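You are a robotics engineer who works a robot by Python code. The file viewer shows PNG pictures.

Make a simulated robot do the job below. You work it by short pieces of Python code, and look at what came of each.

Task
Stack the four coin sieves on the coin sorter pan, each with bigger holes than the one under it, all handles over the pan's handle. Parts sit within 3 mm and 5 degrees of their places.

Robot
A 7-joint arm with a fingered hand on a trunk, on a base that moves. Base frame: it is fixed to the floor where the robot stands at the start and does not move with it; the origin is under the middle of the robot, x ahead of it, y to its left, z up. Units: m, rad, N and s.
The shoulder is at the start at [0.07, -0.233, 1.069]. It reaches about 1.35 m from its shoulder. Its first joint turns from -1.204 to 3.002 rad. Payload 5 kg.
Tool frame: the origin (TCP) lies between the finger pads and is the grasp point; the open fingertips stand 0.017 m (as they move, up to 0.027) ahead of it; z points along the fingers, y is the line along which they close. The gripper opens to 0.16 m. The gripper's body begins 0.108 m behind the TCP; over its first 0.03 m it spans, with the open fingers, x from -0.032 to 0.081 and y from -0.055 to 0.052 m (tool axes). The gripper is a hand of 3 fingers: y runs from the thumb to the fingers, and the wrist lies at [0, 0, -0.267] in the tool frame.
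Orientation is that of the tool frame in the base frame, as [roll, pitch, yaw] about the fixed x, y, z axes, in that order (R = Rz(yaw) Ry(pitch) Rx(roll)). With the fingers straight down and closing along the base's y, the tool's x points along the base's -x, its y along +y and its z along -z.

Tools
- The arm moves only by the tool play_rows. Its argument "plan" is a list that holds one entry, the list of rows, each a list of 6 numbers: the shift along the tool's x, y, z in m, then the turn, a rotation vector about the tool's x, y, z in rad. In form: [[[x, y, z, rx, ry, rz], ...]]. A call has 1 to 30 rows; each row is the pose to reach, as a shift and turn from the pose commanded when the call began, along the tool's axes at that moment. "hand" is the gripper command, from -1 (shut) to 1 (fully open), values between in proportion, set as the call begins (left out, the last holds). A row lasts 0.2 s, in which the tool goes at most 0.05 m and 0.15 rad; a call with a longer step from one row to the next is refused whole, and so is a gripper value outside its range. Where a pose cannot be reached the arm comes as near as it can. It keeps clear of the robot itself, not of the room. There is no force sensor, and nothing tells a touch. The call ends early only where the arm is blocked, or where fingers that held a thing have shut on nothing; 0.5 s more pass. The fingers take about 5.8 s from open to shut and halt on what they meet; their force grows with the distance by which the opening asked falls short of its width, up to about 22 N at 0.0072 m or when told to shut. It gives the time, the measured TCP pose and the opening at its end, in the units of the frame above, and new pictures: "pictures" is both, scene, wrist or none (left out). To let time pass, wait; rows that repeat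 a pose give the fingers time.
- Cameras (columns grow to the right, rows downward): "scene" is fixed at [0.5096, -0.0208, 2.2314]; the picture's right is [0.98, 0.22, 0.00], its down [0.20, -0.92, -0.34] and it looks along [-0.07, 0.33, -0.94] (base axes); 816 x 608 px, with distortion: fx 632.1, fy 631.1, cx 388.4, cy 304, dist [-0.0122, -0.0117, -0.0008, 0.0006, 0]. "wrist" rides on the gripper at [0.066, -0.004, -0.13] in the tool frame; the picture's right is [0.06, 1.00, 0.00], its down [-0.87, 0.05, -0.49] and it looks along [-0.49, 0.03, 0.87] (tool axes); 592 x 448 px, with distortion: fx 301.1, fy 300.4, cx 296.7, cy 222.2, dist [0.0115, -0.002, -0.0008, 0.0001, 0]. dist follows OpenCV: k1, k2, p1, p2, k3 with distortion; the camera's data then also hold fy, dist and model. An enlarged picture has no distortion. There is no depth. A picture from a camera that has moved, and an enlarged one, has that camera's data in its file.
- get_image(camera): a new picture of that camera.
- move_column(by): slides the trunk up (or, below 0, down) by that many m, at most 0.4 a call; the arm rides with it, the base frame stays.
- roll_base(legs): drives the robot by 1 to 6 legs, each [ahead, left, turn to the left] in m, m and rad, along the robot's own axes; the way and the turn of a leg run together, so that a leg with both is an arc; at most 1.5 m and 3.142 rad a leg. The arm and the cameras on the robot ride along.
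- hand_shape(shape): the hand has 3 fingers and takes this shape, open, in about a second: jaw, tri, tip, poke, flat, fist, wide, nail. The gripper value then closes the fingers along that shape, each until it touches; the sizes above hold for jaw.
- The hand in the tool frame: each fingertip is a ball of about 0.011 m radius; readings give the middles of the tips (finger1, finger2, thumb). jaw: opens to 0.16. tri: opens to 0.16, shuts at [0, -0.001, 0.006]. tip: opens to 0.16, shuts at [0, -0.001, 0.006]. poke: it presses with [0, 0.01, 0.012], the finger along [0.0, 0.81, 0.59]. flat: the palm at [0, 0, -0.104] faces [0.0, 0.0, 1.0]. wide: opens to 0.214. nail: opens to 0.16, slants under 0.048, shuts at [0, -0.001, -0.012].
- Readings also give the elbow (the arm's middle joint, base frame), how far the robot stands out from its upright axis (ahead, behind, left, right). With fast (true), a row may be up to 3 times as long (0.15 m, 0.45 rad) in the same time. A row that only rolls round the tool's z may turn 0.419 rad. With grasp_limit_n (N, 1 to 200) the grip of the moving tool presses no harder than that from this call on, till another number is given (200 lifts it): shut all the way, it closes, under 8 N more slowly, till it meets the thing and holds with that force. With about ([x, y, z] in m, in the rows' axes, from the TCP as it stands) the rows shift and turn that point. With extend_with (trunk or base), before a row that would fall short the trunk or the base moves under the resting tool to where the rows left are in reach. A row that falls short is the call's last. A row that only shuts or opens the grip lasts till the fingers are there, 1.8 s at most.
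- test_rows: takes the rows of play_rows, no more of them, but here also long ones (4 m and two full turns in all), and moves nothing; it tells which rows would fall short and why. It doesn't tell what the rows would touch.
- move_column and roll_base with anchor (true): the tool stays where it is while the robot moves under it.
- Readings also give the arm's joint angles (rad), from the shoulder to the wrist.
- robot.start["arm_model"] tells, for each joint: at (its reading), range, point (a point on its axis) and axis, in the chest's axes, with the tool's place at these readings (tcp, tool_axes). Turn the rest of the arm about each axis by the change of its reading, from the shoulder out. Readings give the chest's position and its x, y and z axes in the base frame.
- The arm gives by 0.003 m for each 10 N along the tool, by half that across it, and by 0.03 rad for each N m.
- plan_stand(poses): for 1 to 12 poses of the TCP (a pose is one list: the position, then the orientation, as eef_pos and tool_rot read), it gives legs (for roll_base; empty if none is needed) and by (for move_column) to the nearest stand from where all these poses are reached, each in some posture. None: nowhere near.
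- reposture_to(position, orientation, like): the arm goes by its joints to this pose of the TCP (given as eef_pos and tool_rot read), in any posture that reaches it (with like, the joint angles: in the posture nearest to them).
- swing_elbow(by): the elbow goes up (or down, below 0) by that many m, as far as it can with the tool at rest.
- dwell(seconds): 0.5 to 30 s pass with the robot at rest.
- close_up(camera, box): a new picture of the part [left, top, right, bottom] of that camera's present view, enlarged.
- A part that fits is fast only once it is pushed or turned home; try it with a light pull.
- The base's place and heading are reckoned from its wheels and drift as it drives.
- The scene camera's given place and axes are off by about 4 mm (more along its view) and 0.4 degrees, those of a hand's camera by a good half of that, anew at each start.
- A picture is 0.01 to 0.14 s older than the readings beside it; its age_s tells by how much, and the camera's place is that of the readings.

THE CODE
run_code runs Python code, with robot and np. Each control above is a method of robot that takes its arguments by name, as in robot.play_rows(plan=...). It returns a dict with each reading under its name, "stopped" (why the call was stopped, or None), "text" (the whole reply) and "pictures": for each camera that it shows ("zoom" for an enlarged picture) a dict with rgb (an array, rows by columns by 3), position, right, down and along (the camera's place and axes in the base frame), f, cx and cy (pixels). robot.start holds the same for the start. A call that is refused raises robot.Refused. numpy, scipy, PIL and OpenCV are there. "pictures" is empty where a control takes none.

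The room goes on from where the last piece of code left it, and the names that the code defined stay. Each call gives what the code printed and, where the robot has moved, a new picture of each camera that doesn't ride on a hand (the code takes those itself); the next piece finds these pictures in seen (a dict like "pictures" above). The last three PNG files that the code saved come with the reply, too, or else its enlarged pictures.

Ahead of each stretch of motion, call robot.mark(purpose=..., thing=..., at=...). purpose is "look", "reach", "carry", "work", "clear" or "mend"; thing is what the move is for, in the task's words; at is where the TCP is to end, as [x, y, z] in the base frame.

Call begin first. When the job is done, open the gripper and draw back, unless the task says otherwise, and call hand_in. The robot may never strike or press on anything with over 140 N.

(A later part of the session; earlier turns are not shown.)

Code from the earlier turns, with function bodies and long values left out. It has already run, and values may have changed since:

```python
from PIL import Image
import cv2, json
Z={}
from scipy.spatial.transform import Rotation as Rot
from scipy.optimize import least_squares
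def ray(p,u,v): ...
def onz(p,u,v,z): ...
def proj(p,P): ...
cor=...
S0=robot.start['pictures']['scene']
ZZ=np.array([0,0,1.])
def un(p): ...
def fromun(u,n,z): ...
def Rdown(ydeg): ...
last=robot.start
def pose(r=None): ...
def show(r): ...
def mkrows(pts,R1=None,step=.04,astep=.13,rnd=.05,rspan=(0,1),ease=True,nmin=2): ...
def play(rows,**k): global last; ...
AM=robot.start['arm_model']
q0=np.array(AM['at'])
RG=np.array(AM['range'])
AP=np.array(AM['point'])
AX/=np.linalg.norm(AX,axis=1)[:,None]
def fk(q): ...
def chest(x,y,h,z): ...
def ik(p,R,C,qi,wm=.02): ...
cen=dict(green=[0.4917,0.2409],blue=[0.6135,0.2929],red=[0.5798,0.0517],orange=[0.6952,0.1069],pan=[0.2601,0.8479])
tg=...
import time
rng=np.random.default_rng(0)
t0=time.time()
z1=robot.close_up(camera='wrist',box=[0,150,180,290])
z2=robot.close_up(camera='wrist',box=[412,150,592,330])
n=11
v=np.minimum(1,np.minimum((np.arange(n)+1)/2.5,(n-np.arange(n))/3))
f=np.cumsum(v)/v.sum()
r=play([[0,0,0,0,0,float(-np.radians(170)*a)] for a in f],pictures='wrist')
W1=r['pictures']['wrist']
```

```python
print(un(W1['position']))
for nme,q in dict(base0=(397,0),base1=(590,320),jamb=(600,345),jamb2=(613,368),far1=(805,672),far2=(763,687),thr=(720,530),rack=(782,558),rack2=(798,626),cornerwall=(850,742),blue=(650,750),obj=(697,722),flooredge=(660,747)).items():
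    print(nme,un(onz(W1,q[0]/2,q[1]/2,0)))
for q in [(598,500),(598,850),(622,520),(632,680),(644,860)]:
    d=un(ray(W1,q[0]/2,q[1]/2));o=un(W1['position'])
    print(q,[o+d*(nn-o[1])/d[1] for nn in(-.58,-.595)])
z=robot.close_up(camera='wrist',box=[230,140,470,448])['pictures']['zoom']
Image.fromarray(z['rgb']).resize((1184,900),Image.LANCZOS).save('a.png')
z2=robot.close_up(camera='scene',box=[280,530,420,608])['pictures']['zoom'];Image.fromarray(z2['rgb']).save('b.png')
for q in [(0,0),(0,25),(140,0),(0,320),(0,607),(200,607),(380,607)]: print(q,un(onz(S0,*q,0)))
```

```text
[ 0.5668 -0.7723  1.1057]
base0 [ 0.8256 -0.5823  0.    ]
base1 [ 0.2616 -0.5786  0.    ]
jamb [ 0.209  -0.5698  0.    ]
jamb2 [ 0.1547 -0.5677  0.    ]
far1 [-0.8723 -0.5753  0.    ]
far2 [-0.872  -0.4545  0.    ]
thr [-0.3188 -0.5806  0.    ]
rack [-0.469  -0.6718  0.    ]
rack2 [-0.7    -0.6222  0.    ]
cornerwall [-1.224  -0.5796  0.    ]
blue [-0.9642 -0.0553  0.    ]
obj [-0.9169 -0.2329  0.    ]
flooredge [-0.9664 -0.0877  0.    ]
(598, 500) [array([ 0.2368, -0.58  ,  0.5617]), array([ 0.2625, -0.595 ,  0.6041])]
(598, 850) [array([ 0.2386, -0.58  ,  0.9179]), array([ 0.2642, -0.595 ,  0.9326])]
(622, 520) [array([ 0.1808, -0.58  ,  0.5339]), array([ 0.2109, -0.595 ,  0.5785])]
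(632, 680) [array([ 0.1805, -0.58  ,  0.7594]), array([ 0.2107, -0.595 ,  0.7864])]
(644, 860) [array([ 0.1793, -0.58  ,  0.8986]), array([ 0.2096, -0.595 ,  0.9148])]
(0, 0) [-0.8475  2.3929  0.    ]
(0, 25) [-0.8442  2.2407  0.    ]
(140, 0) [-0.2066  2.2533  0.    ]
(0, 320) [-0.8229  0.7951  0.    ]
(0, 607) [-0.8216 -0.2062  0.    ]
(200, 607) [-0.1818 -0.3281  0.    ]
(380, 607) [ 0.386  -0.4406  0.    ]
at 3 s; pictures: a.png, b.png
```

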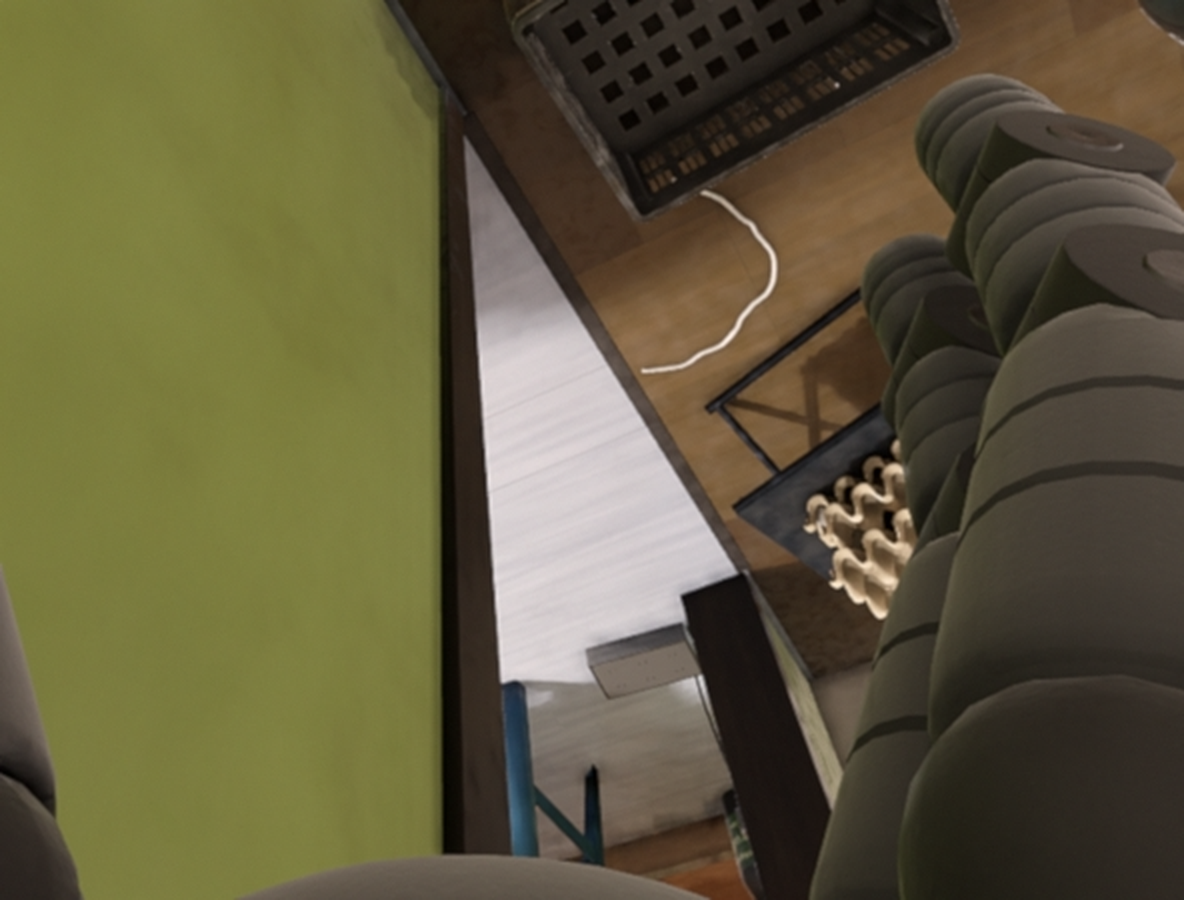

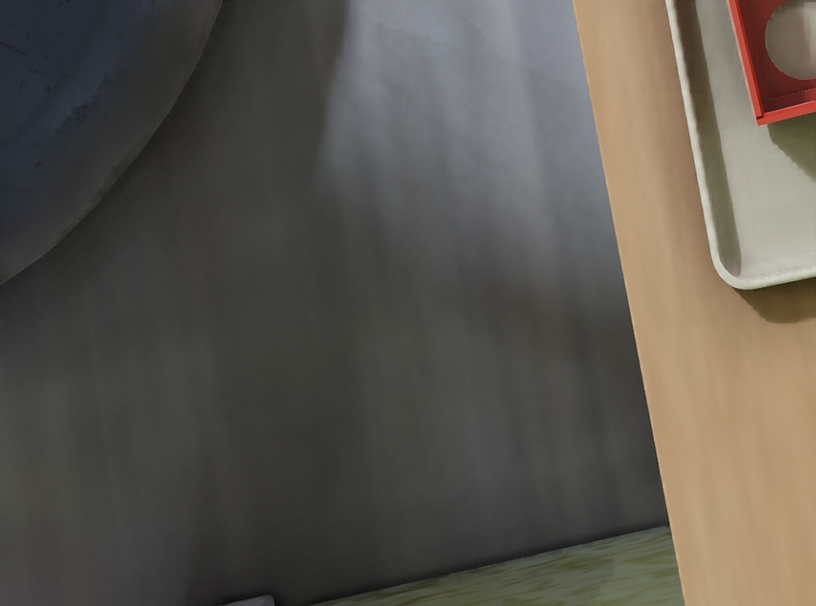

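```python
hd=dict(blue=-67.3,orange=-70.4,green=-67.3,red=115.7,pan=185.85)
def gp(n,z): a=np.radians(hd[n]);return np.array([cen[n][0]+.021*np.cos(a),cen[n][1]+.021*np.sin(a),z])
def segd(a,b,c,d):
    s=np.linspace(0,1,40)[:,None];A=a+(b-a)*s;B=c+(d-c)*np.linspace(0,1,150)[:,None]
    return np.linalg.norm(A[:,None]-B[None],axis=2).min()
for (bu,bn,h,z) in [(0,.47,30,1.35),(-.12,.45,30,1.35),(-.2,.42,30,1.35),(-.15,.42,40,1.35),(-.15,.42,35,1.45),(0.08,.42,40,1.45)]:
    b=fromun(bu,bn,0);C=chest(b[0],b[1],np.radians(h),z);print('stand',bu,bn,h,z)
    for n,zz,j in [('blue',.88,-2.3),('orange',.88,-2.6),('orange',1.0,-2.6),('green',.88,-2.2),('red',.88,.4),('red',1.05,.4),('pan',.91,.6),('pan',1.1,.6)]:
        q,e,pts=ik(gp(n,zz),Rdown(hd[n]),C,np.r_[1.8,.6,-2,1.7,-1.2,.1,j])
        print('  ',n,q.round(2),round(e,3),un(pts[3]).round(2),round(segd(pts[3],pts[4],S0['position'],np.array([*cen[n],zz])),2))
```

```text
stand 0 0.47 30 1.35
   blue [ 1.73  1.25 -2.02  1.9  -1.27 -0.05 -2.38] 0.0 [ 0.36 -0.25  1.37] 0.01
   orange [ 1.62  1.42 -1.87  1.62 -1.32 -0.   -2.77] 0.0 [ 0.27 -0.29  1.35] 0.02
   orange [ 2.22  1.41 -2.31  1.66 -1.47  0.09 -2.74] 0.0 [ 0.26 -0.29  1.4 ] 0.02
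   green [ 1.51  1.45 -1.78  2.18 -1.35 -0.16 -2.31] 0.0 [ 0.26 -0.3   1.34] 0.0
   red [-0.21  1.83 -0.32  1.97 -0.99  0.04  0.47] 0.001 [ 0.22 -0.29  1.47] 0.02
   red [-0.01  2.11 -0.41  2.05 -0.96  0.3   0.54] 0.0 [ 0.18 -0.24  1.63] 0.05
   pan [ 1.82  0.05 -2.03  1.93 -1.07  0.08  0.69] 0.0 [0.64 0.31 1.47] 0.1
   pan [ 2.13  0.09 -1.96  1.99 -1.04  0.38  0.74] 0.0 [0.58 0.28 1.64] 0.06
stand -0.12 0.45 30 1.35
   blue [ 1.76  1.03 -2.1   1.62 -1.2   0.08 -2.44] 0.0 [ 0.34 -0.21  1.39] 0.02
   orange [ 1.76  1.17 -2.11  1.36 -1.22  0.15 -2.77] 0.0 [ 0.27 -0.25  1.38] 0.01
   orange [ 2.05  1.17 -2.27  1.4  -1.35  0.22 -2.76] 0.0 [ 0.26 -0.26  1.44] 0.0
   green [ 1.73  1.24 -2.02  1.95 -1.27 -0.06 -2.33] 0.0 [ 0.24 -0.27  1.37] 0.01
   red [ 1.6   1.4  -1.85  1.73 -1.33 -0.03  0.39] 0.0 [ 0.16 -0.31  1.34] 0.02
   red [ 2.48  1.34 -2.53  1.79 -1.47  0.16  0.44] 0.0 [ 0.15 -0.3   1.45] 0.04
   pan [ 1.79  0.04 -2.05  1.65 -1.09  0.18  0.45] 0.0 [0.52 0.29 1.46] 0.01
   pan [ 2.09  0.05 -2.03  1.71 -1.07  0.46  0.5 ] 0.0 [0.47 0.28 1.62] 0.06
stand -0.2 0.42 30 1.35
   blue [ 1.75  0.87 -2.13  1.42 -1.16  0.17 -2.46] 0.0 [ 0.32 -0.17  1.4 ] 0.03
   orange [ 1.75  0.99 -2.19  1.17 -1.17  0.27 -2.76] 0.0 [ 0.27 -0.22  1.39] 0.01
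   orange [ 1.98  0.99 -2.32  1.22 -1.27  0.34 -2.76] 0.0 [ 0.26 -0.22  1.46] 0.02
   green [ 1.76  1.08 -2.08  1.78 -1.22  0.02 -2.33] 0.0 [ 0.24 -0.25  1.39] 0.02
   red [ 1.7   1.24 -1.99  1.59 -1.27  0.04  0.42] 0.0 [ 0.16 -0.3   1.36] 0.02
   red [ 2.19  1.21 -2.29  1.64 -1.43  0.2   0.44] 0.0 [ 0.15 -0.3   1.46] 0.04
   pan [ 1.76 -0.02 -2.06  1.4  -1.11  0.27  0.29] 0.0 [0.44 0.3  1.44] 0.08
   pan [ 2.05 -0.03 -2.08  1.46 -1.1   0.53  0.34] 0.0 [0.39 0.29 1.59] 0.13
stand -0.15 0.42 40 1.35
   blue [ 1.73  1.23 -2.03  1.64 -1.26  0.03 -2.43] 0.0 [ 0.34 -0.22  1.37] 0.01
   orange [ 1.67  1.38 -1.94  1.38 -1.3   0.07 -2.78] 0.0 [ 0.27 -0.27  1.35] 0.01
   orange [ 2.11  1.38 -2.22  1.42 -1.47  0.11 -2.77] 0.0 [ 0.26 -0.28  1.4 ] 0.01
   green [ 1.57  1.43 -1.82  1.97 -1.34 -0.1  -2.31] 0.0 [ 0.25 -0.28  1.34] 0.01
   red [-0.37  1.89 -0.24  1.81 -0.9   0.15  0.56] 0.0 [ 0.22 -0.28  1.49] 0.03
   red [-0.1   2.11 -0.38  1.88 -0.95  0.37  0.6 ] 0.0 [ 0.18 -0.24  1.62] 0.06
   pan [ 1.79  0.2  -2.08  1.65 -1.09  0.18  0.47] 0.0 [0.53 0.29 1.45] 0.0
   pan [ 2.09  0.2  -2.09  1.71 -1.09  0.45  0.51] 0.0 [0.48 0.27 1.61] 0.05
stand -0.15 0.42 35 1.45
   blue [ 1.53  1.07 -1.97  1.52 -1.13 -0.   -2.47] 0.0 [ 0.35 -0.21  1.42] 0.01
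   orange [ 1.51  1.2  -1.98  1.28 -1.12  0.11 -2.76] 0.0 [ 0.29 -0.25  1.42] 0.01
   orange [ 1.79  1.24 -2.1   1.37 -1.27  0.13 -2.75] 0.0 [ 0.27 -0.27  1.48] 0.01
   green [ 1.42  1.26 -1.85  1.85 -1.17 -0.16 -2.36] 0.0 [ 0.27 -0.27  1.41] 0.0
   red [ 1.21  1.41 -1.62  1.66 -1.18 -0.09  0.39] 0.0 [ 0.19 -0.31  1.4 ] 0.01
   red [ 1.74  1.48 -1.84  1.76 -1.47 -0.    0.44] 0.0 [ 0.16 -0.33  1.46] 0.02
   pan [ 1.61  0.09 -2.04  1.5  -1.1   0.07  0.36] 0.0 [0.52 0.29 1.46] 0.01
   pan [ 1.93  0.09 -2.07  1.64 -1.09  0.33  0.47] 0.0 [0.49 0.28 1.63] 0.04
stand 0.08 0.42 40 1.45
   blue [ 0.92  1.5  -1.4   2.08 -1.17 -0.26 -2.32] 0.0 [ 0.43 -0.31  1.41] 0.04
   orange [-0.06  1.79 -0.72  1.86 -0.76  0.01 -2.57] 0.0 [ 0.4  -0.31  1.55] 0.03
   orange [ 0.08  1.97 -0.77  1.97 -0.81  0.13 -2.51] 0.001 [ 0.37 -0.29  1.65] 0.02
   green [-0.11  1.69 -0.64  2.32 -0.9  -0.38 -2.26] 0.0 [ 0.4  -0.32  1.49] 0.03
   red [ 0.37  1.86 -1.26  2.11 -0.68 -0.16  0.49] 0.0 [ 0.33 -0.32  1.57] 0.0
   red [ 0.46  2.11 -1.1   2.26 -0.84  0.05  0.55] 0.0 [ 0.25 -0.29  1.69] 0.02
   pan [ 1.64  0.08 -2.07  1.97 -1.09 -0.12  0.87] 0.0 [0.76 0.35 1.47] 0.18
   pan [ 1.98  0.11 -1.99  2.11 -1.05  0.17  0.99] 0.0 [0.72 0.33 1.66] 0.18
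at 3 s; pictures: none, as the robot has not moved
```

```python
def Vm(th): return np.eye(2) if abs(th)<1e-6 else np.array([[np.sin(th),-(1-np.cos(th))],[1-np.cos(th),np.sin(th)]])/th
def R2(a): return np.array([[np.cos(a),-np.sin(a)],[np.sin(a),np.cos(a)]])
way=[(-.42,0.0,-8),(-.38,.42,-3),(-.2,.45,30)]
x=np.array(last['robot x, y, heading']);legs=[]
hp=np.array(last['eef_pos'][:2]);ep=np.array(last['elbow'][:2]);sp=np.array([.07,-.233])
def dwall(p):
    u,n,_=un([*p,0]);return np.hypot(max(.155-u,0),max(n+.445,-.59-n,0))
for u,n,h in way:
    g=fromun(u,n,0)[:2];th=np.radians(h)-x[2];v=np.linalg.solve(Vm(th),R2(-x[2])@(g-x[:2]));legs.append([float(v[0]),float(v[1]),float(th)])
    for s in np.linspace(0,1,7):
        b=x[:2]+R2(x[2])@Vm(th*s)@v*s;R=R2(x[2]+th*s);H,E,S=b+R@hp,b+R@ep,b+R@sp
        print(un([*b,0])[:2].round(2),un([*H,0])[:2].round(2),round(dwall(H),3),round(min(dwall(E+(H-E)*t) for t in np.linspace(0,1,20)),3))
    x=np.r_[g,np.radians(h)]
print(legs)
for q in [(383,218),(379,319),(418,235),(416,303)]: print(un(onz(S0,*q,.95)))
```

```text
[-0.  0.] [ 0.51 -0.73] 0.144 0.098
[-0.07 -0.  ] [ 0.42 -0.75] 0.16 0.119
[-0.14 -0.  ] [ 0.33 -0.76] 0.174 0.141
[-0.21 -0.01] [ 0.25 -0.78] 0.187 0.165
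[-0.28 -0.01] [ 0.16 -0.79] 0.197 0.191
[-0.35 -0.  ] [ 0.07 -0.79] 0.222 0.222
[-0.42 -0.  ] [-0.02 -0.8 ] 0.273 0.273
[-0.42 -0.  ] [-0.02 -0.8 ] 0.273 0.273
[-0.41  0.07] [ 0.   -0.73] 0.204 0.204
[-0.4   0.14] [ 0.02 -0.65] 0.145 0.145
[-0.4   0.21] [ 0.04 -0.57] 0.114 0.114
[-0.39  0.28] [ 0.06 -0.5 ] 0.097 0.097
[-0.38  0.35] [ 0.07 -0.42] 0.084 0.084
[-0.38  0.42] [ 0.09 -0.34] 0.121 0.121
[-0.38  0.42] [ 0.09 -0.34] 0.121 0.121
[-0.35  0.42] [ 0.19 -0.3 ] 0.148 0.148
[-0.32  0.42] [ 0.29 -0.24] 0.204 0.203
[-0.29  0.42] [ 0.38 -0.18] 0.269 0.244
[-0.26  0.43] [ 0.46 -0.1 ] 0.342 0.273
[-0.23  0.44] [ 0.54 -0.02] 0.423 0.296
[-0.2   0.45] [0.61 0.07] 0.511 0.343
[[-0.36900011041271397, -0.1991061500781285, -0.14062634015954636], [-0.1720582579825047, 0.38536860429860076, 0.08726646259971647], [0.1739126934801368, 0.0631695590482262, 0.5759586531581287]]
[0.5785 0.4376 0.95  ]
[0.5229 0.2017 0.95  ]
[0.6473 0.38   0.95  ]
[0.6083 0.2217 0.95  ]
at 3 s; pictures: none, as the robot has not moved
```

```python
way=[(-.42,0.0,-10),(-.42,.49,-10),(-.2,.46,30)]
x=np.array(last['robot x, y, heading']);legs=[];cl=[]
for u,n,h in way:
    g=fromun(u,n,0)[:2];th=np.radians(h)-x[2];v=np.linalg.solve(Vm(th),R2(-x[2])@(g-x[:2]));legs.append([float(v[0]),float(v[1]),float(th)])
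    c=[]
    for s in np.linspace(0,1,25):
        b=x[:2]+R2(x[2])@Vm(th*s)@v*s;R=R2(x[2]+th*s);H=b+R@hp;c.append(dwall(H))
    cl.append(min(c));x=np.r_[g,np.radians(h)]
print(legs,cl)
assert min(cl[1:])>.17
robot.mark(purpose='reach',thing='the 16 mm coin sieve',at=[float(H[0]),float(H[1]),1.255])
last=robot.move_column(by=.28);show(last)
if not last['stopped']:
    last=robot.roll_base(legs=legs);show(last)
W2=robot.get_image(camera='wrist')['pictures']['wrist'];Image.fromarray(W2['rgb']).resize((1184,896),Image.LANCZOS).save('a.png')
```

```text
[[-0.3656371934750591, -0.20561033010684746, -0.17553292519943295], [-0.2740045227006659, 0.40622841055197045, 0.0], [0.2252696640617635, 0.024610699010585445, 0.6981317007977318]] [np.float64(0.1438576169768011), np.float64(0.20153790788380227), np.float64(0.17032230185031852)]
{'stopped': None, 'time': 7.4, 'eef_pos': [0.7652, -0.4665, 1.255], 'tool_rot': [-3.139, 0.004, -0.178], 'width': 0.1604, 'shape': 'jaw', 'fingertips': [[0.0152, 0.0898, 0.0062], [-0.0153, 0.0906, 0.006], [0.0009, -0.0921, 0.005]], 'joint angles': [2.524, 0.731, -2.555, 1.662, -1.279, 0.628, -2.283], 'elbow': [0.3469, -0.5913, 1.6814], 'trunk travel left (down, up)': [-0.739, 0.201], 'robot x, y, heading': [-0.0021, 0.0021, 0.001], 'stands out': [0.856, 0.28, 0.28, 0.702], 'chest position': [0.0057, -0.0073, 1.3462]}
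tcp un [ 0.5093 -0.7374  1.255 ] elbow un [ 0.0764 -0.6813  1.6814]
{'stopped': None, 'time': 14.5, 'eef_pos': [0.5266, 0.3535, 1.2561], 'tool_rot': [-3.139, -0.002, 0.379], 'width': 0.1604, 'shape': 'jaw', 'fingertips': [[0.0152, 0.0898, 0.0062], [-0.0153, 0.0906, 0.006], [0.0009, -0.0921, 0.005]], 'joint angles': [2.531, 0.737, -2.553, 1.67, -1.278, 0.62, -2.278], 'elbow': [0.2357, 0.0227, 1.6807], 'trunk travel left (down, up)': [-0.737, 0.203], 'robot x, y, heading': [-0.3677, 0.3478, 0.557], 'stands out': [0.852, 0.28, 0.28, 0.705], 'chest position': [-0.3601, 0.3425, 1.347]}
tcp un [0.6249 0.1088 1.2561] elbow un [ 0.2246 -0.0751  1.6807]
at 14 s; pictures: scene, a.png
```

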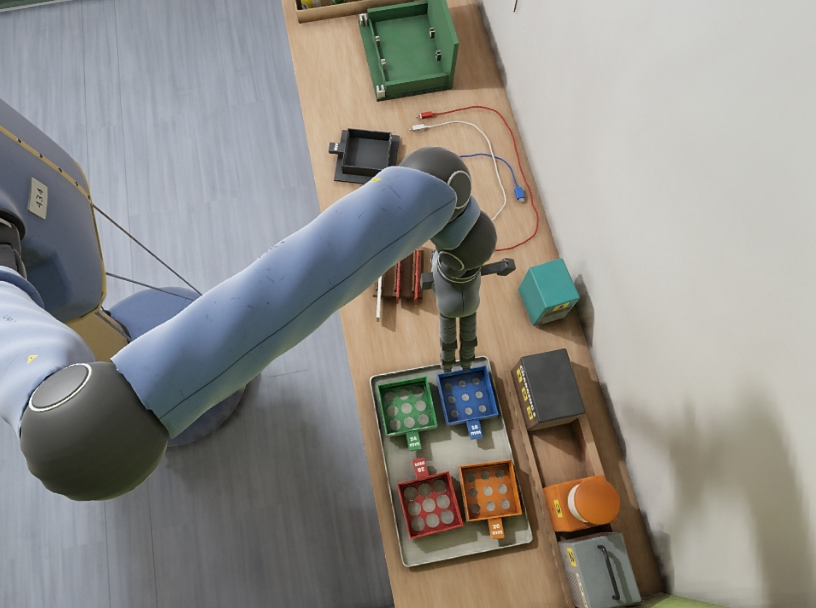

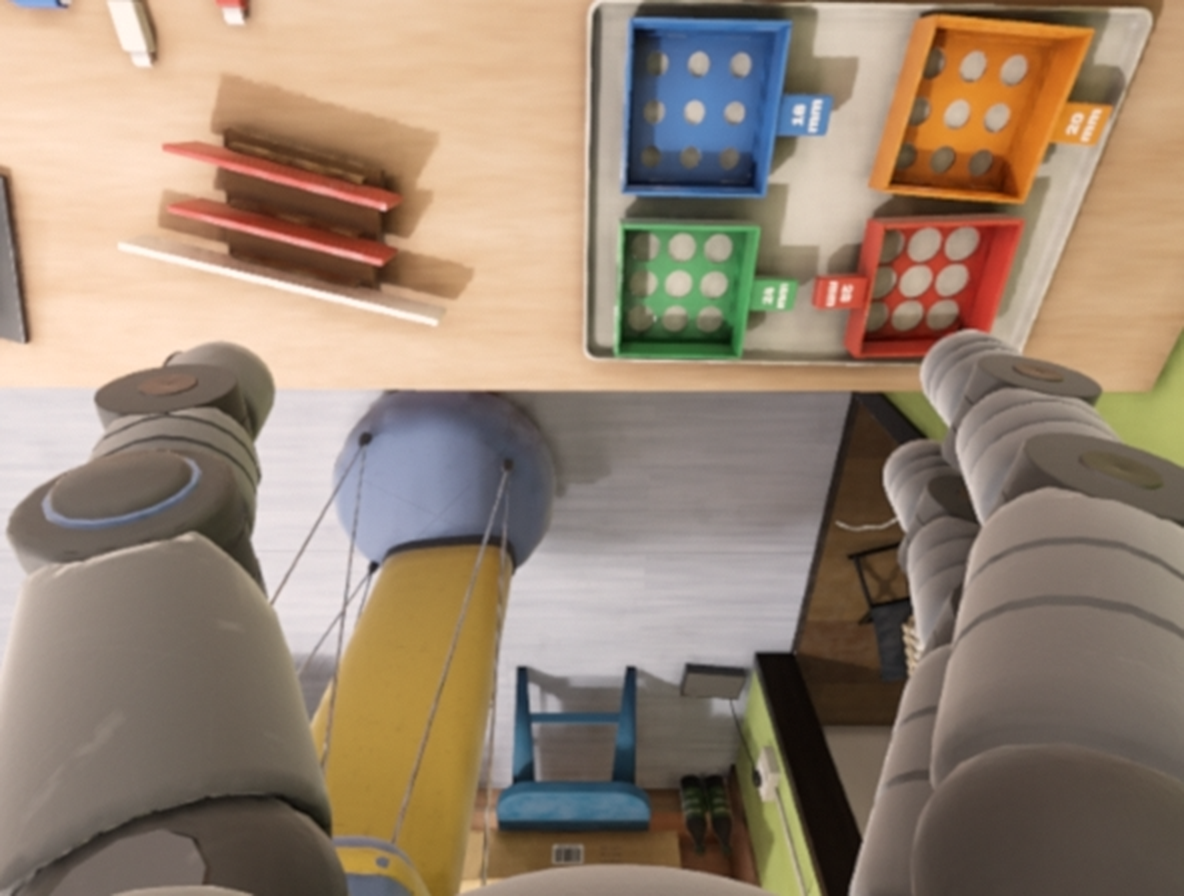

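```python
def zoom(cam,box): return robot.close_up(camera=cam,box=[int(b) for b in box])['pictures']['zoom']
Z2={}
for n,b in dict(blue=[285,0,435,112],orange=[425,0,575,112],green=[285,90,415,188],red=[395,90,525,188]).items(): Z2[n]=zoom('wrist',b)
Image.fromarray(np.vstack([np.hstack([Z2['blue']['rgb'],Z2['orange']['rgb']]),np.hstack([Z2['green']['rgb'],Z2['red']['rgb']])])).save('a.png')
print(Z2['blue']['rgb'].shape)
```

```text
(450, 592, 3)
at 14 s; pictures: a.png
```

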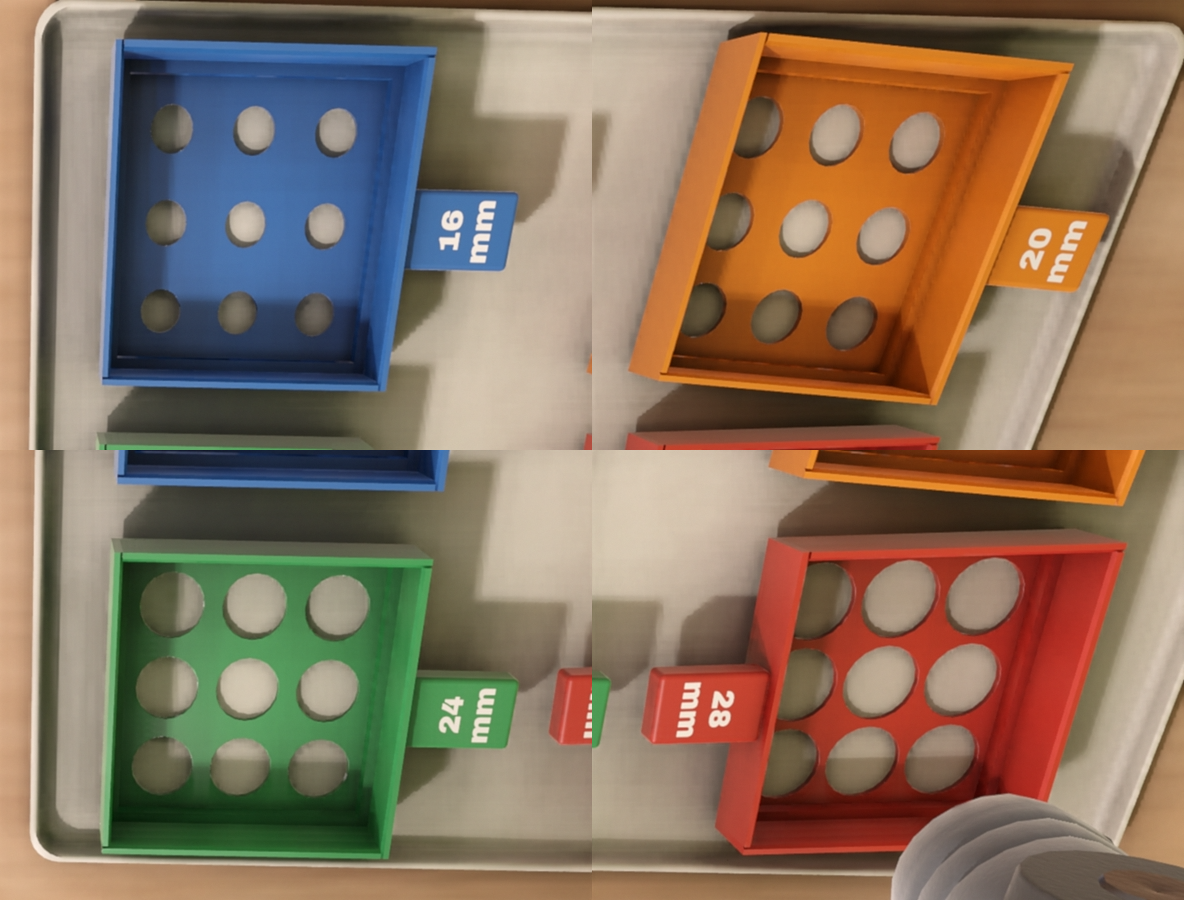

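```python
cw=dict(blue=[(120,39),(437,47),(385,391),(106,385)],orange=[(766-592,32),(1073-592,64),(937-592,404),(659-592,381)],green=[(118,552-450),(433,560-450),(390,859-450),(104,855-450)],red=[(805-592,551-450),(1126-592,543-450),None,(743-592,854-450)])
def res(x):
    z,dx,dy,th=x;o=[]
    for n in cw:
        A=np.array([onz(Z[n],u,v,z)[:2] for u,v in cor[n]]);A=(A-[.6,.17])@R2(th).T+[.6+dx,.17+dy]
        for c in cw[n]:
            if c is None: continue
            b=onz(Z2[n],*c,z)[:2];d=A-b;o+=list(d[np.argmin(np.linalg.norm(d,axis=1))])
    return o
r=least_squares(res,[.885,0,0,0]);print(r.x,np.std(r.fun));zr=r.x[0];drift=r.x[1:]
for n in ('blue','orange','green'):
    P=np.array([onz(Z2[n],u,v,zr) for u,v in cw[n]]);e=np.roll(P,-1,0)-P
    print(n,P.mean(0),np.linalg.norm(e,axis=1),np.degrees(np.arctan2(e[:,1],e[:,0])))
def below(p,P,u,v):
    r=least_squares(lambda z:proj(p,[P[0],P[1],z[0]])[0]-[u,v],[P[2]]);return r.x[0]-P[2],r.fun
print('wall',below(Z2['red'],onz(Z2['red'],*cw['red'][0],zr),768-592,540-450),below(Z2['red'],onz(Z2['red'],*cw['red'][3],zr),716-592,829-450),below(Z2['orange'],onz(Z2['orange'],*cw['orange'][0],zr),722-592,42),below(Z2['orange'],onz(Z2['orange'],*cw['orange'][3],zr),629-592,371))
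zz=zoom('wrist',[370,110,460,180]);zp=zoom('wrist',[40,40,240,180])
Image.fromarray(zz['rgb']).resize((1184,900),Image.LANCZOS).save('a.png');Image.fromarray(zp['rgb']).resize((1184,900),Image.LANCZOS).save('b.png')
```

```text
[0.8877 0.0039 0.0157 0.0192] 0.0006019117857031556
blue [0.6152 0.3081 0.8877] [0.1093 0.1105 0.1088 0.1106] [ -65.809  -155.9419  114.2505   24.2991]
orange [0.7    0.124  0.8877] [0.1084 0.1099 0.1102 0.1109] [ -69.4013 -159.1511  111.0755   19.9177]
green [0.494  0.2538 0.8877] [0.1092 0.1101 0.1104 0.1111] [ -65.9844 -155.4944  114.5676   23.9279]
wall (np.float64(-0.03096306232204793), array([ 1.4793, -3.5993])) (np.float64(-0.028154288520448434), array([ 0.4615, -0.4807])) (np.float64(-0.03218839541549179), array([0.3438, 1.3253])) (np.float64(-0.02961862547715166), array([-0.2688,  0.8936]))
at 14 s; pictures: a.png, b.png
```

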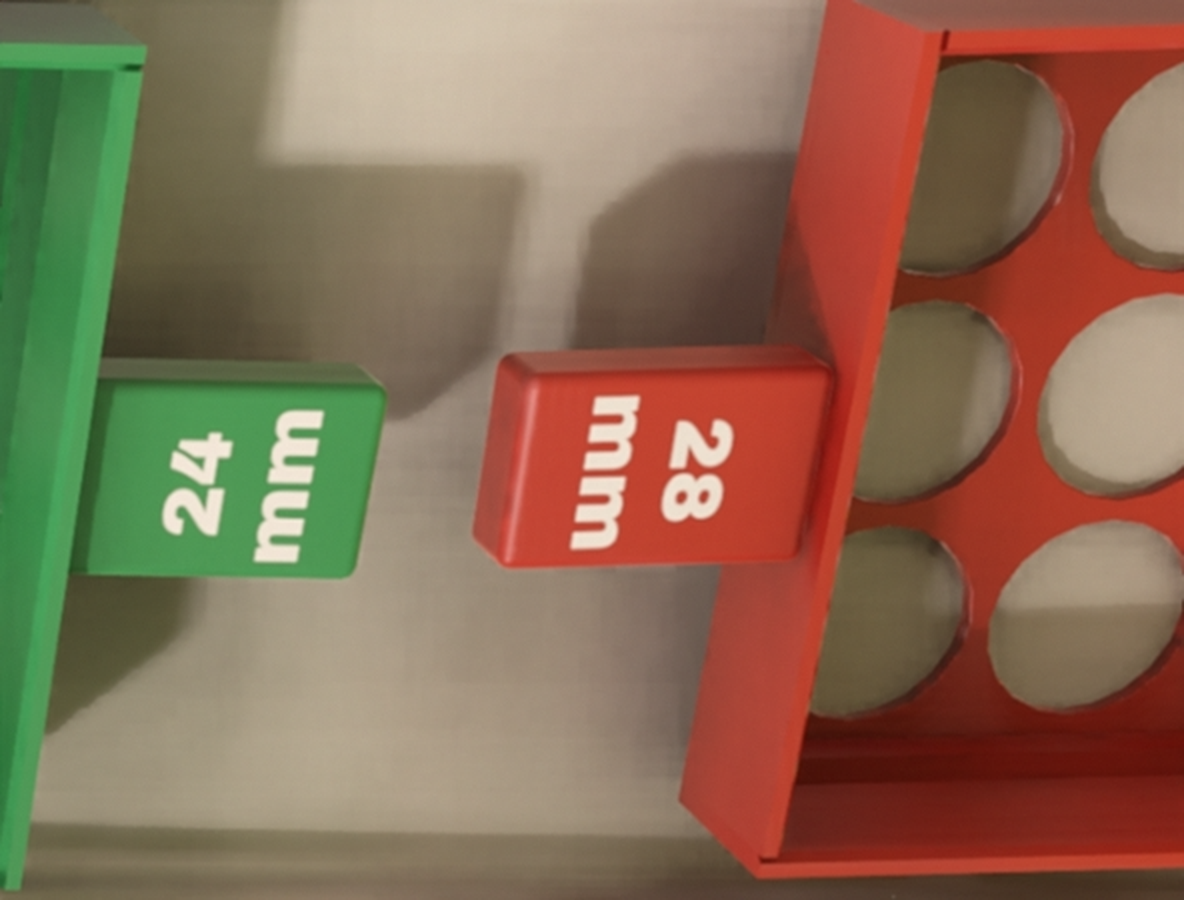

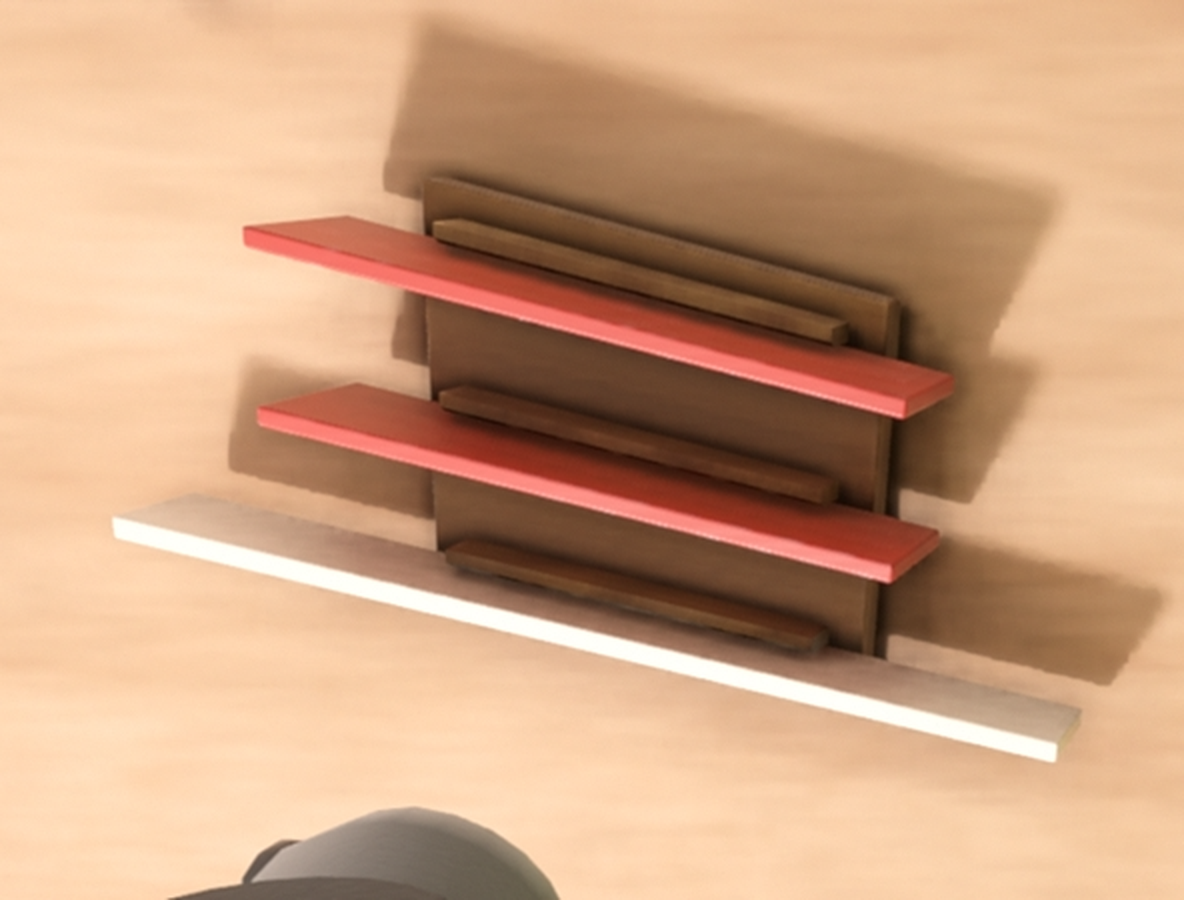

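```python
def sc(p):
    q=dict(p);R=Rot.from_euler('z',drift[2]).as_matrix();c=np.array([.6,.17,0])
    q['position']=R@(np.array(p['position'])-c)+c+[drift[0],drift[1],0]
    for k in('right','down','along'): q[k]=R@np.array(p[k])
    return q
def tri(*obs):
    A=np.zeros((3,3));b=np.zeros(3);L=[]
    for p,u,v in obs:
        d=ray(p,u,v);d/=np.linalg.norm(d);M=np.eye(3)-np.outer(d,d);A+=M;b+=M@p['position'];L.append((M,p['position']))
    x=np.linalg.solve(A,b);return x,max(np.linalg.norm(M@(x-o)) for M,o in L)
def onplane(p,u,v,P,n):
    d=ray(p,u,v);o=np.array(p['position']);return o+d*((P-o)@n)/(d@n)
A=onz(zz,928/2,32/2,zr);B=onz(zz,757/2,877/2,zr);t=(B-A)/np.linalg.norm(B-A);nr=np.cross(t,ZZ);print(np.linalg.norm(B-A),nr)
for q in[(833,362),(797,560),(680,798)]:
    P=onplane(zz,q[0]/2,q[1]/2,A,nr);print(q,(P-A)@t,P[2]-zr)
M=(A+B)/2
for q,s in[((535,372),-1),((503,569),1),((472,537),1),((500,353),-1),((797,560),1),((833,362),-1)]:
    P=onplane(zz,q[0]/2,q[1]/2,M+t*.013*s,t);print(q,(P-M)@nr,P[2]-zr)
print('handle end tri',[( (x[0]-M)@nr,(x[0]-M)@t,x[0][2]-zr,x[1]) for x in (tri((zz,535/2,372/2),(sc(Z['red']),368,32)),tri((zz,503/2,569/2),(sc(Z['red']),289,52)))])
zs=zoom('scene',[360,280,420,330]);Image.fromarray(zs['rgb']).save('a.png')
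print('white',[ (un(x[0]),x[1]) for x in (tri((zp,112/2,528/2),(sc(S0),383,218)),tri((zp,1056/2,752/2),(sc(S0),379,319)))])
print('red',[ (un(x[0]),x[1]) for x in (tri((zp,244/2,236/2),(sc(S0),418,235)),)])
print('tray',tri((Z2['blue'],41,8),(sc(Z['blue']),1340-816,14)),tri((Z2['green'],38,853-450),(sc(Z['green']),145,84)))
# long-row test of the whole plan
def longrows(seq):
    p0,R0=pose();return [[*map(float,R0.T@(np.array(p)-p0)),*map(float,Rot.from_matrix(R0.T@Rdown(y)).as_rotvec())] for p,y in seq]
panc=R2(drift[2])@(np.array(cen['pan'])-[.6,.17])+[.6+drift[0],.17+drift[1]];print(panc)
seq=[([.624,.289,.97],294),([.624,.289,.875],294),([.624,.289,1.02],294),([.45,.55,1.02],240),([.23,.855,1.0],187),([.23,.855,.91],187),([.23,.855,1.02],187),([.45,.55,1.02],240),([.707,.104,1.0],290),([.707,.104,.875],290)]
print(robot.test_rows(plan=[longrows(seq)])['text'])
```

```text
0.10991467771355892 [-0.4482  0.8939  0.    ]
(833, 362) 0.04214153533183973 -0.00813249100078417
(797, 560) 0.06798975939386386 -0.007122887316135973
(680, 798) 0.10927682809333622 -0.029544810107618447
(535, 372) 0.0393906769068493 -0.005569409851935769
(503, 569) 0.039348765158224296 -0.005737914917036568
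(472, 537) 0.0388265320755588 -0.02055385310132518
(500, 353) 0.0406657396550266 -0.01573840743401944
(797, 560) 4.710573148369202e-05 -0.007016737316267285
(833, 362) 0.0003213418555607441 -0.00740692210043159
handle end tri [(np.float64(0.03953386973528366), np.float64(-0.01286689659888712), np.float64(-0.00548469237006044), np.float64(0.00019102609555091108)), (np.float64(0.03932776593267917), np.float64(0.012865028064574383), np.float64(-0.005598757325425696), np.float64(0.00011714658636863407))]
white [(array([0.5837, 0.4786, 0.8968]), np.float64(0.0014523434058117941)), (array([0.5293, 0.2344, 0.8939]), np.float64(0.0029175027026313704))]
red [(array([0.6552, 0.4157, 0.9056]), np.float64(0.0013588765653106648))]
tray (array([0.6445, 0.411 , 0.8492]), np.float64(0.0009626661447391496)) (array([0.4018, 0.3005, 0.862 ]), np.float64(0.00048645261283815697))
[0.251 0.857]
every row is in reach
fingertips at the last pose, as now bent (base frame): [[0.754, 0.026, 0.87], [0.726, 0.016, 0.87], [0.677, 0.192, 0.87]]
at 14 s; pictures: scene, a.png
```

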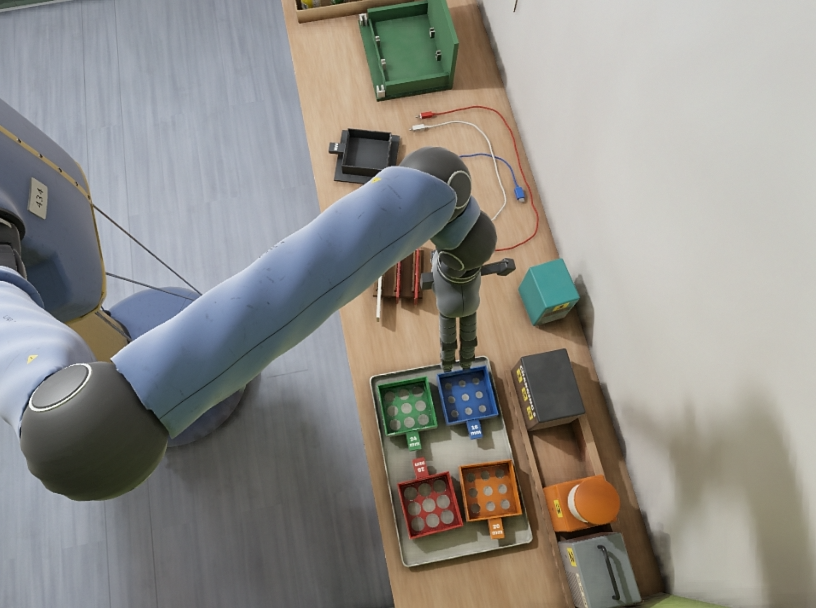

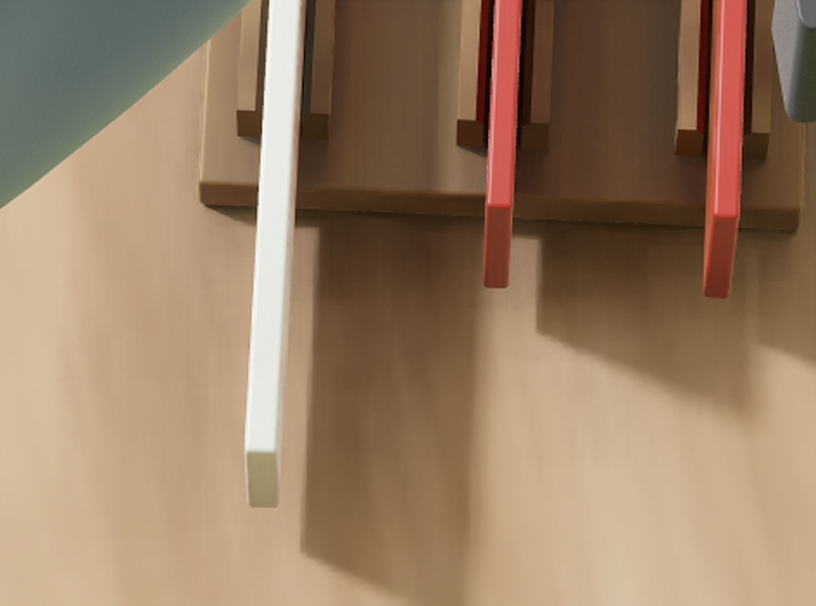

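```python
def dirv(a): a=np.radians(a);return np.array([np.cos(a),np.sin(a),0])
SV=dict(blue=[.6152,.3081,.8877,-65.8],orange=[.7000,.1240,.8877,-69.4],green=[.4940,.2538,.8877,-65.75])
c=np.array(SV['blue'][:3]);g=c+dirv(SV['blue'][3])*.021
robot.mark(purpose='reach',thing='the 16 mm coin sieve',at=[float(g[0]),float(g[1]),.881])
r=play(mkrows([g+[0,0,.12],g+[0,0,.045]],Rdown(SV['blue'][3]),step=.045),hand=1,pictures='wrist')
W3=r['pictures']['wrist'];Image.fromarray(W3['rgb']).resize((1184,896),Image.LANCZOS).save('a.png')
```

```text
{'stopped': None, 'time': 16.9, 'eef_pos': [0.6247, 0.291, 0.9332], 'tool_rot': [3.14, 0.004, 0.421], 'width': 0.1604, 'shape': 'jaw', 'fingertips': [[0.0152, 0.0898, 0.0062], [-0.0153, 0.0906, 0.006], [0.0009, -0.0921, 0.005]], 'joint angles': [1.901, 0.935, -2.238, 1.445, -1.201, 0.234, -2.515], 'elbow': [0.3388, 0.0015, 1.4431], "joints allow a turn about the tool's z of": [5.585, -0.524], 'trunk travel left (down, up)': [-0.737, 0.203], 'robot x, y, heading': [-0.3677, 0.3478, 0.557], 'stands out': [0.904, 0.28, 0.28, 0.77], 'chest position': [-0.3575, 0.3444, 1.3474]}
tcp un [0.6891 0.0118 0.9332] elbow un [ 0.3101 -0.1364  1.4431]
at 17 s; pictures: scene, a.png
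```

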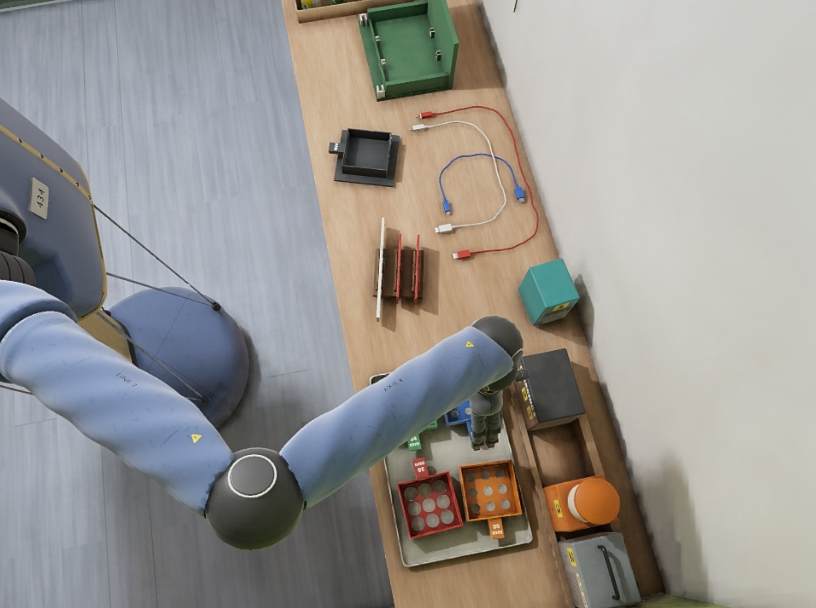

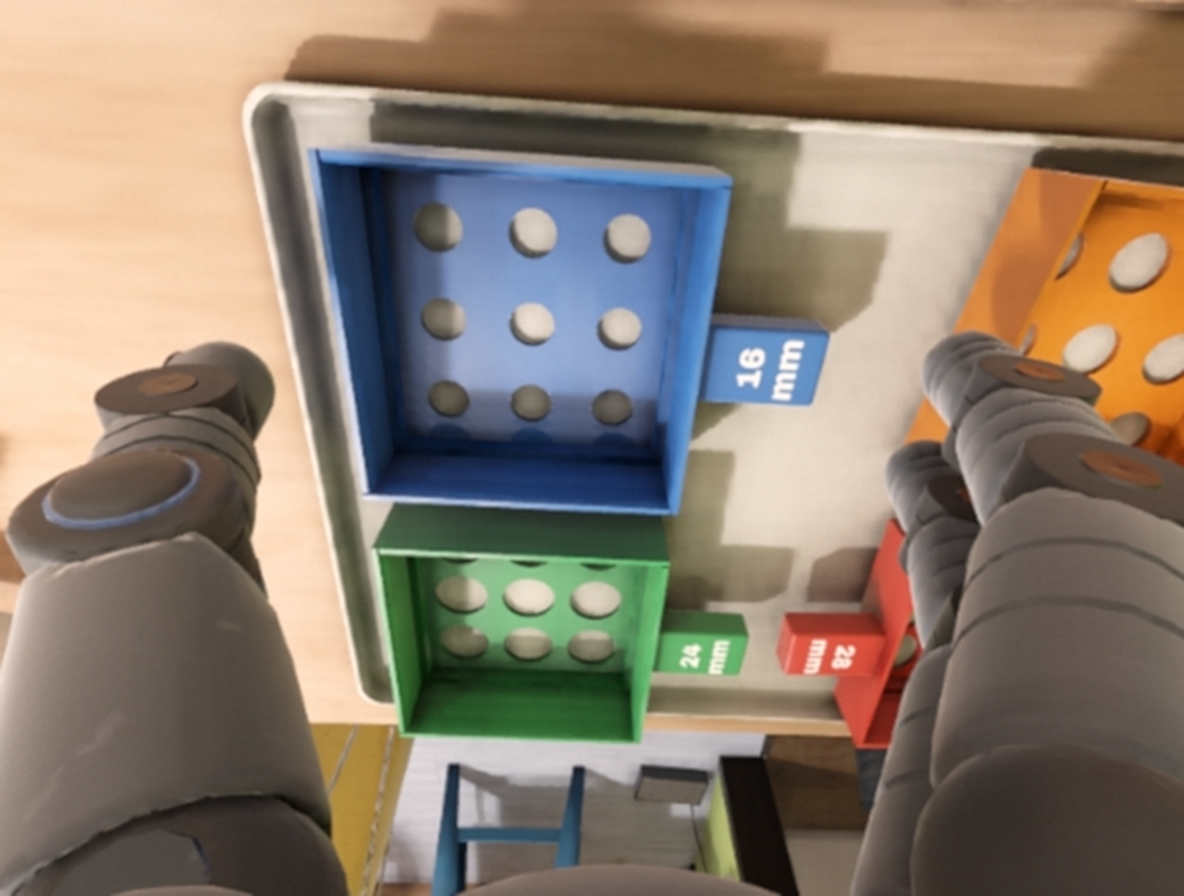

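```python
def corners(s,h=.055,dz=0):
    a=dirv(s[3]);b=np.cross(ZZ,a);c=np.array(s[:3])+[0,0,dz]
    return np.array([c+h*(i*a+j*b) for i,j in[(1,1),(-1,1),(-1,-1),(1,-1)]])
def cz(cam,W,P,hw=40):
    out=[];H,Wd=W['rgb'].shape[:2]
    for u,v in proj(W,P):
        u=np.clip(u,hw,Wd-hw);v=np.clip(v,hw*.75,H-hw*.75);out.append(zoom(cam,[u-hw,v-hw*.75,u+hw,v+hw*.75]))
    return out
def mosaic(ims,name='a.png',cols=2):
    ims=list(ims)
    while len(ims)%cols: ims.append(np.zeros_like(ims[0]))
    Image.fromarray(np.vstack([np.hstack(ims[i:i+cols]) for i in range(0,len(ims),cols)])).save(name)
def dots(p,P,col=(255,0,255),im=None,r=1):
    im=p['rgb'].copy() if im is None else im
    for u,v in proj(p,P):
        if abs(u)<5000 and abs(v)<5000: cv2.circle(im,(int(round(u)),int(round(v))),r,col,-1)
    return im
def outline(C,n=40): return np.vstack([np.linspace(C[i],C[(i+1)%len(C)],n) for i in range(len(C))])
def ballsil(o,c,r=.011):
    d=c-o;L=np.linalg.norm(d);d/=L;a=np.cross(d,[1,0,0.]);a/=np.linalg.norm(a);b=np.cross(d,a);t=np.linspace(0,2*np.pi,60)[:,None]
    return c-d*r*r/L+r*np.sqrt(1-r*r/L/L)*(np.cos(t)*a+np.sin(t)*b)
C=corners(SV['blue']);Z3=cz('wrist',W3,C);mosaic([dots(z,outline(C)) for z in Z3])
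p3,R3=pose();tips=np.array(last['fingertips'])@R3.T+p3
ZT=cz('wrist',W3,tips,45);mosaic([dots(z,ballsil(z['position'],t)) for z,t in zip(ZT,tips)],'b.png')
print(R3.T@(W3['position']-p3))
```

```text
[ 0.0683 -0.0034 -0.1316]
at 17 s; pictures: a.png, b.png
```

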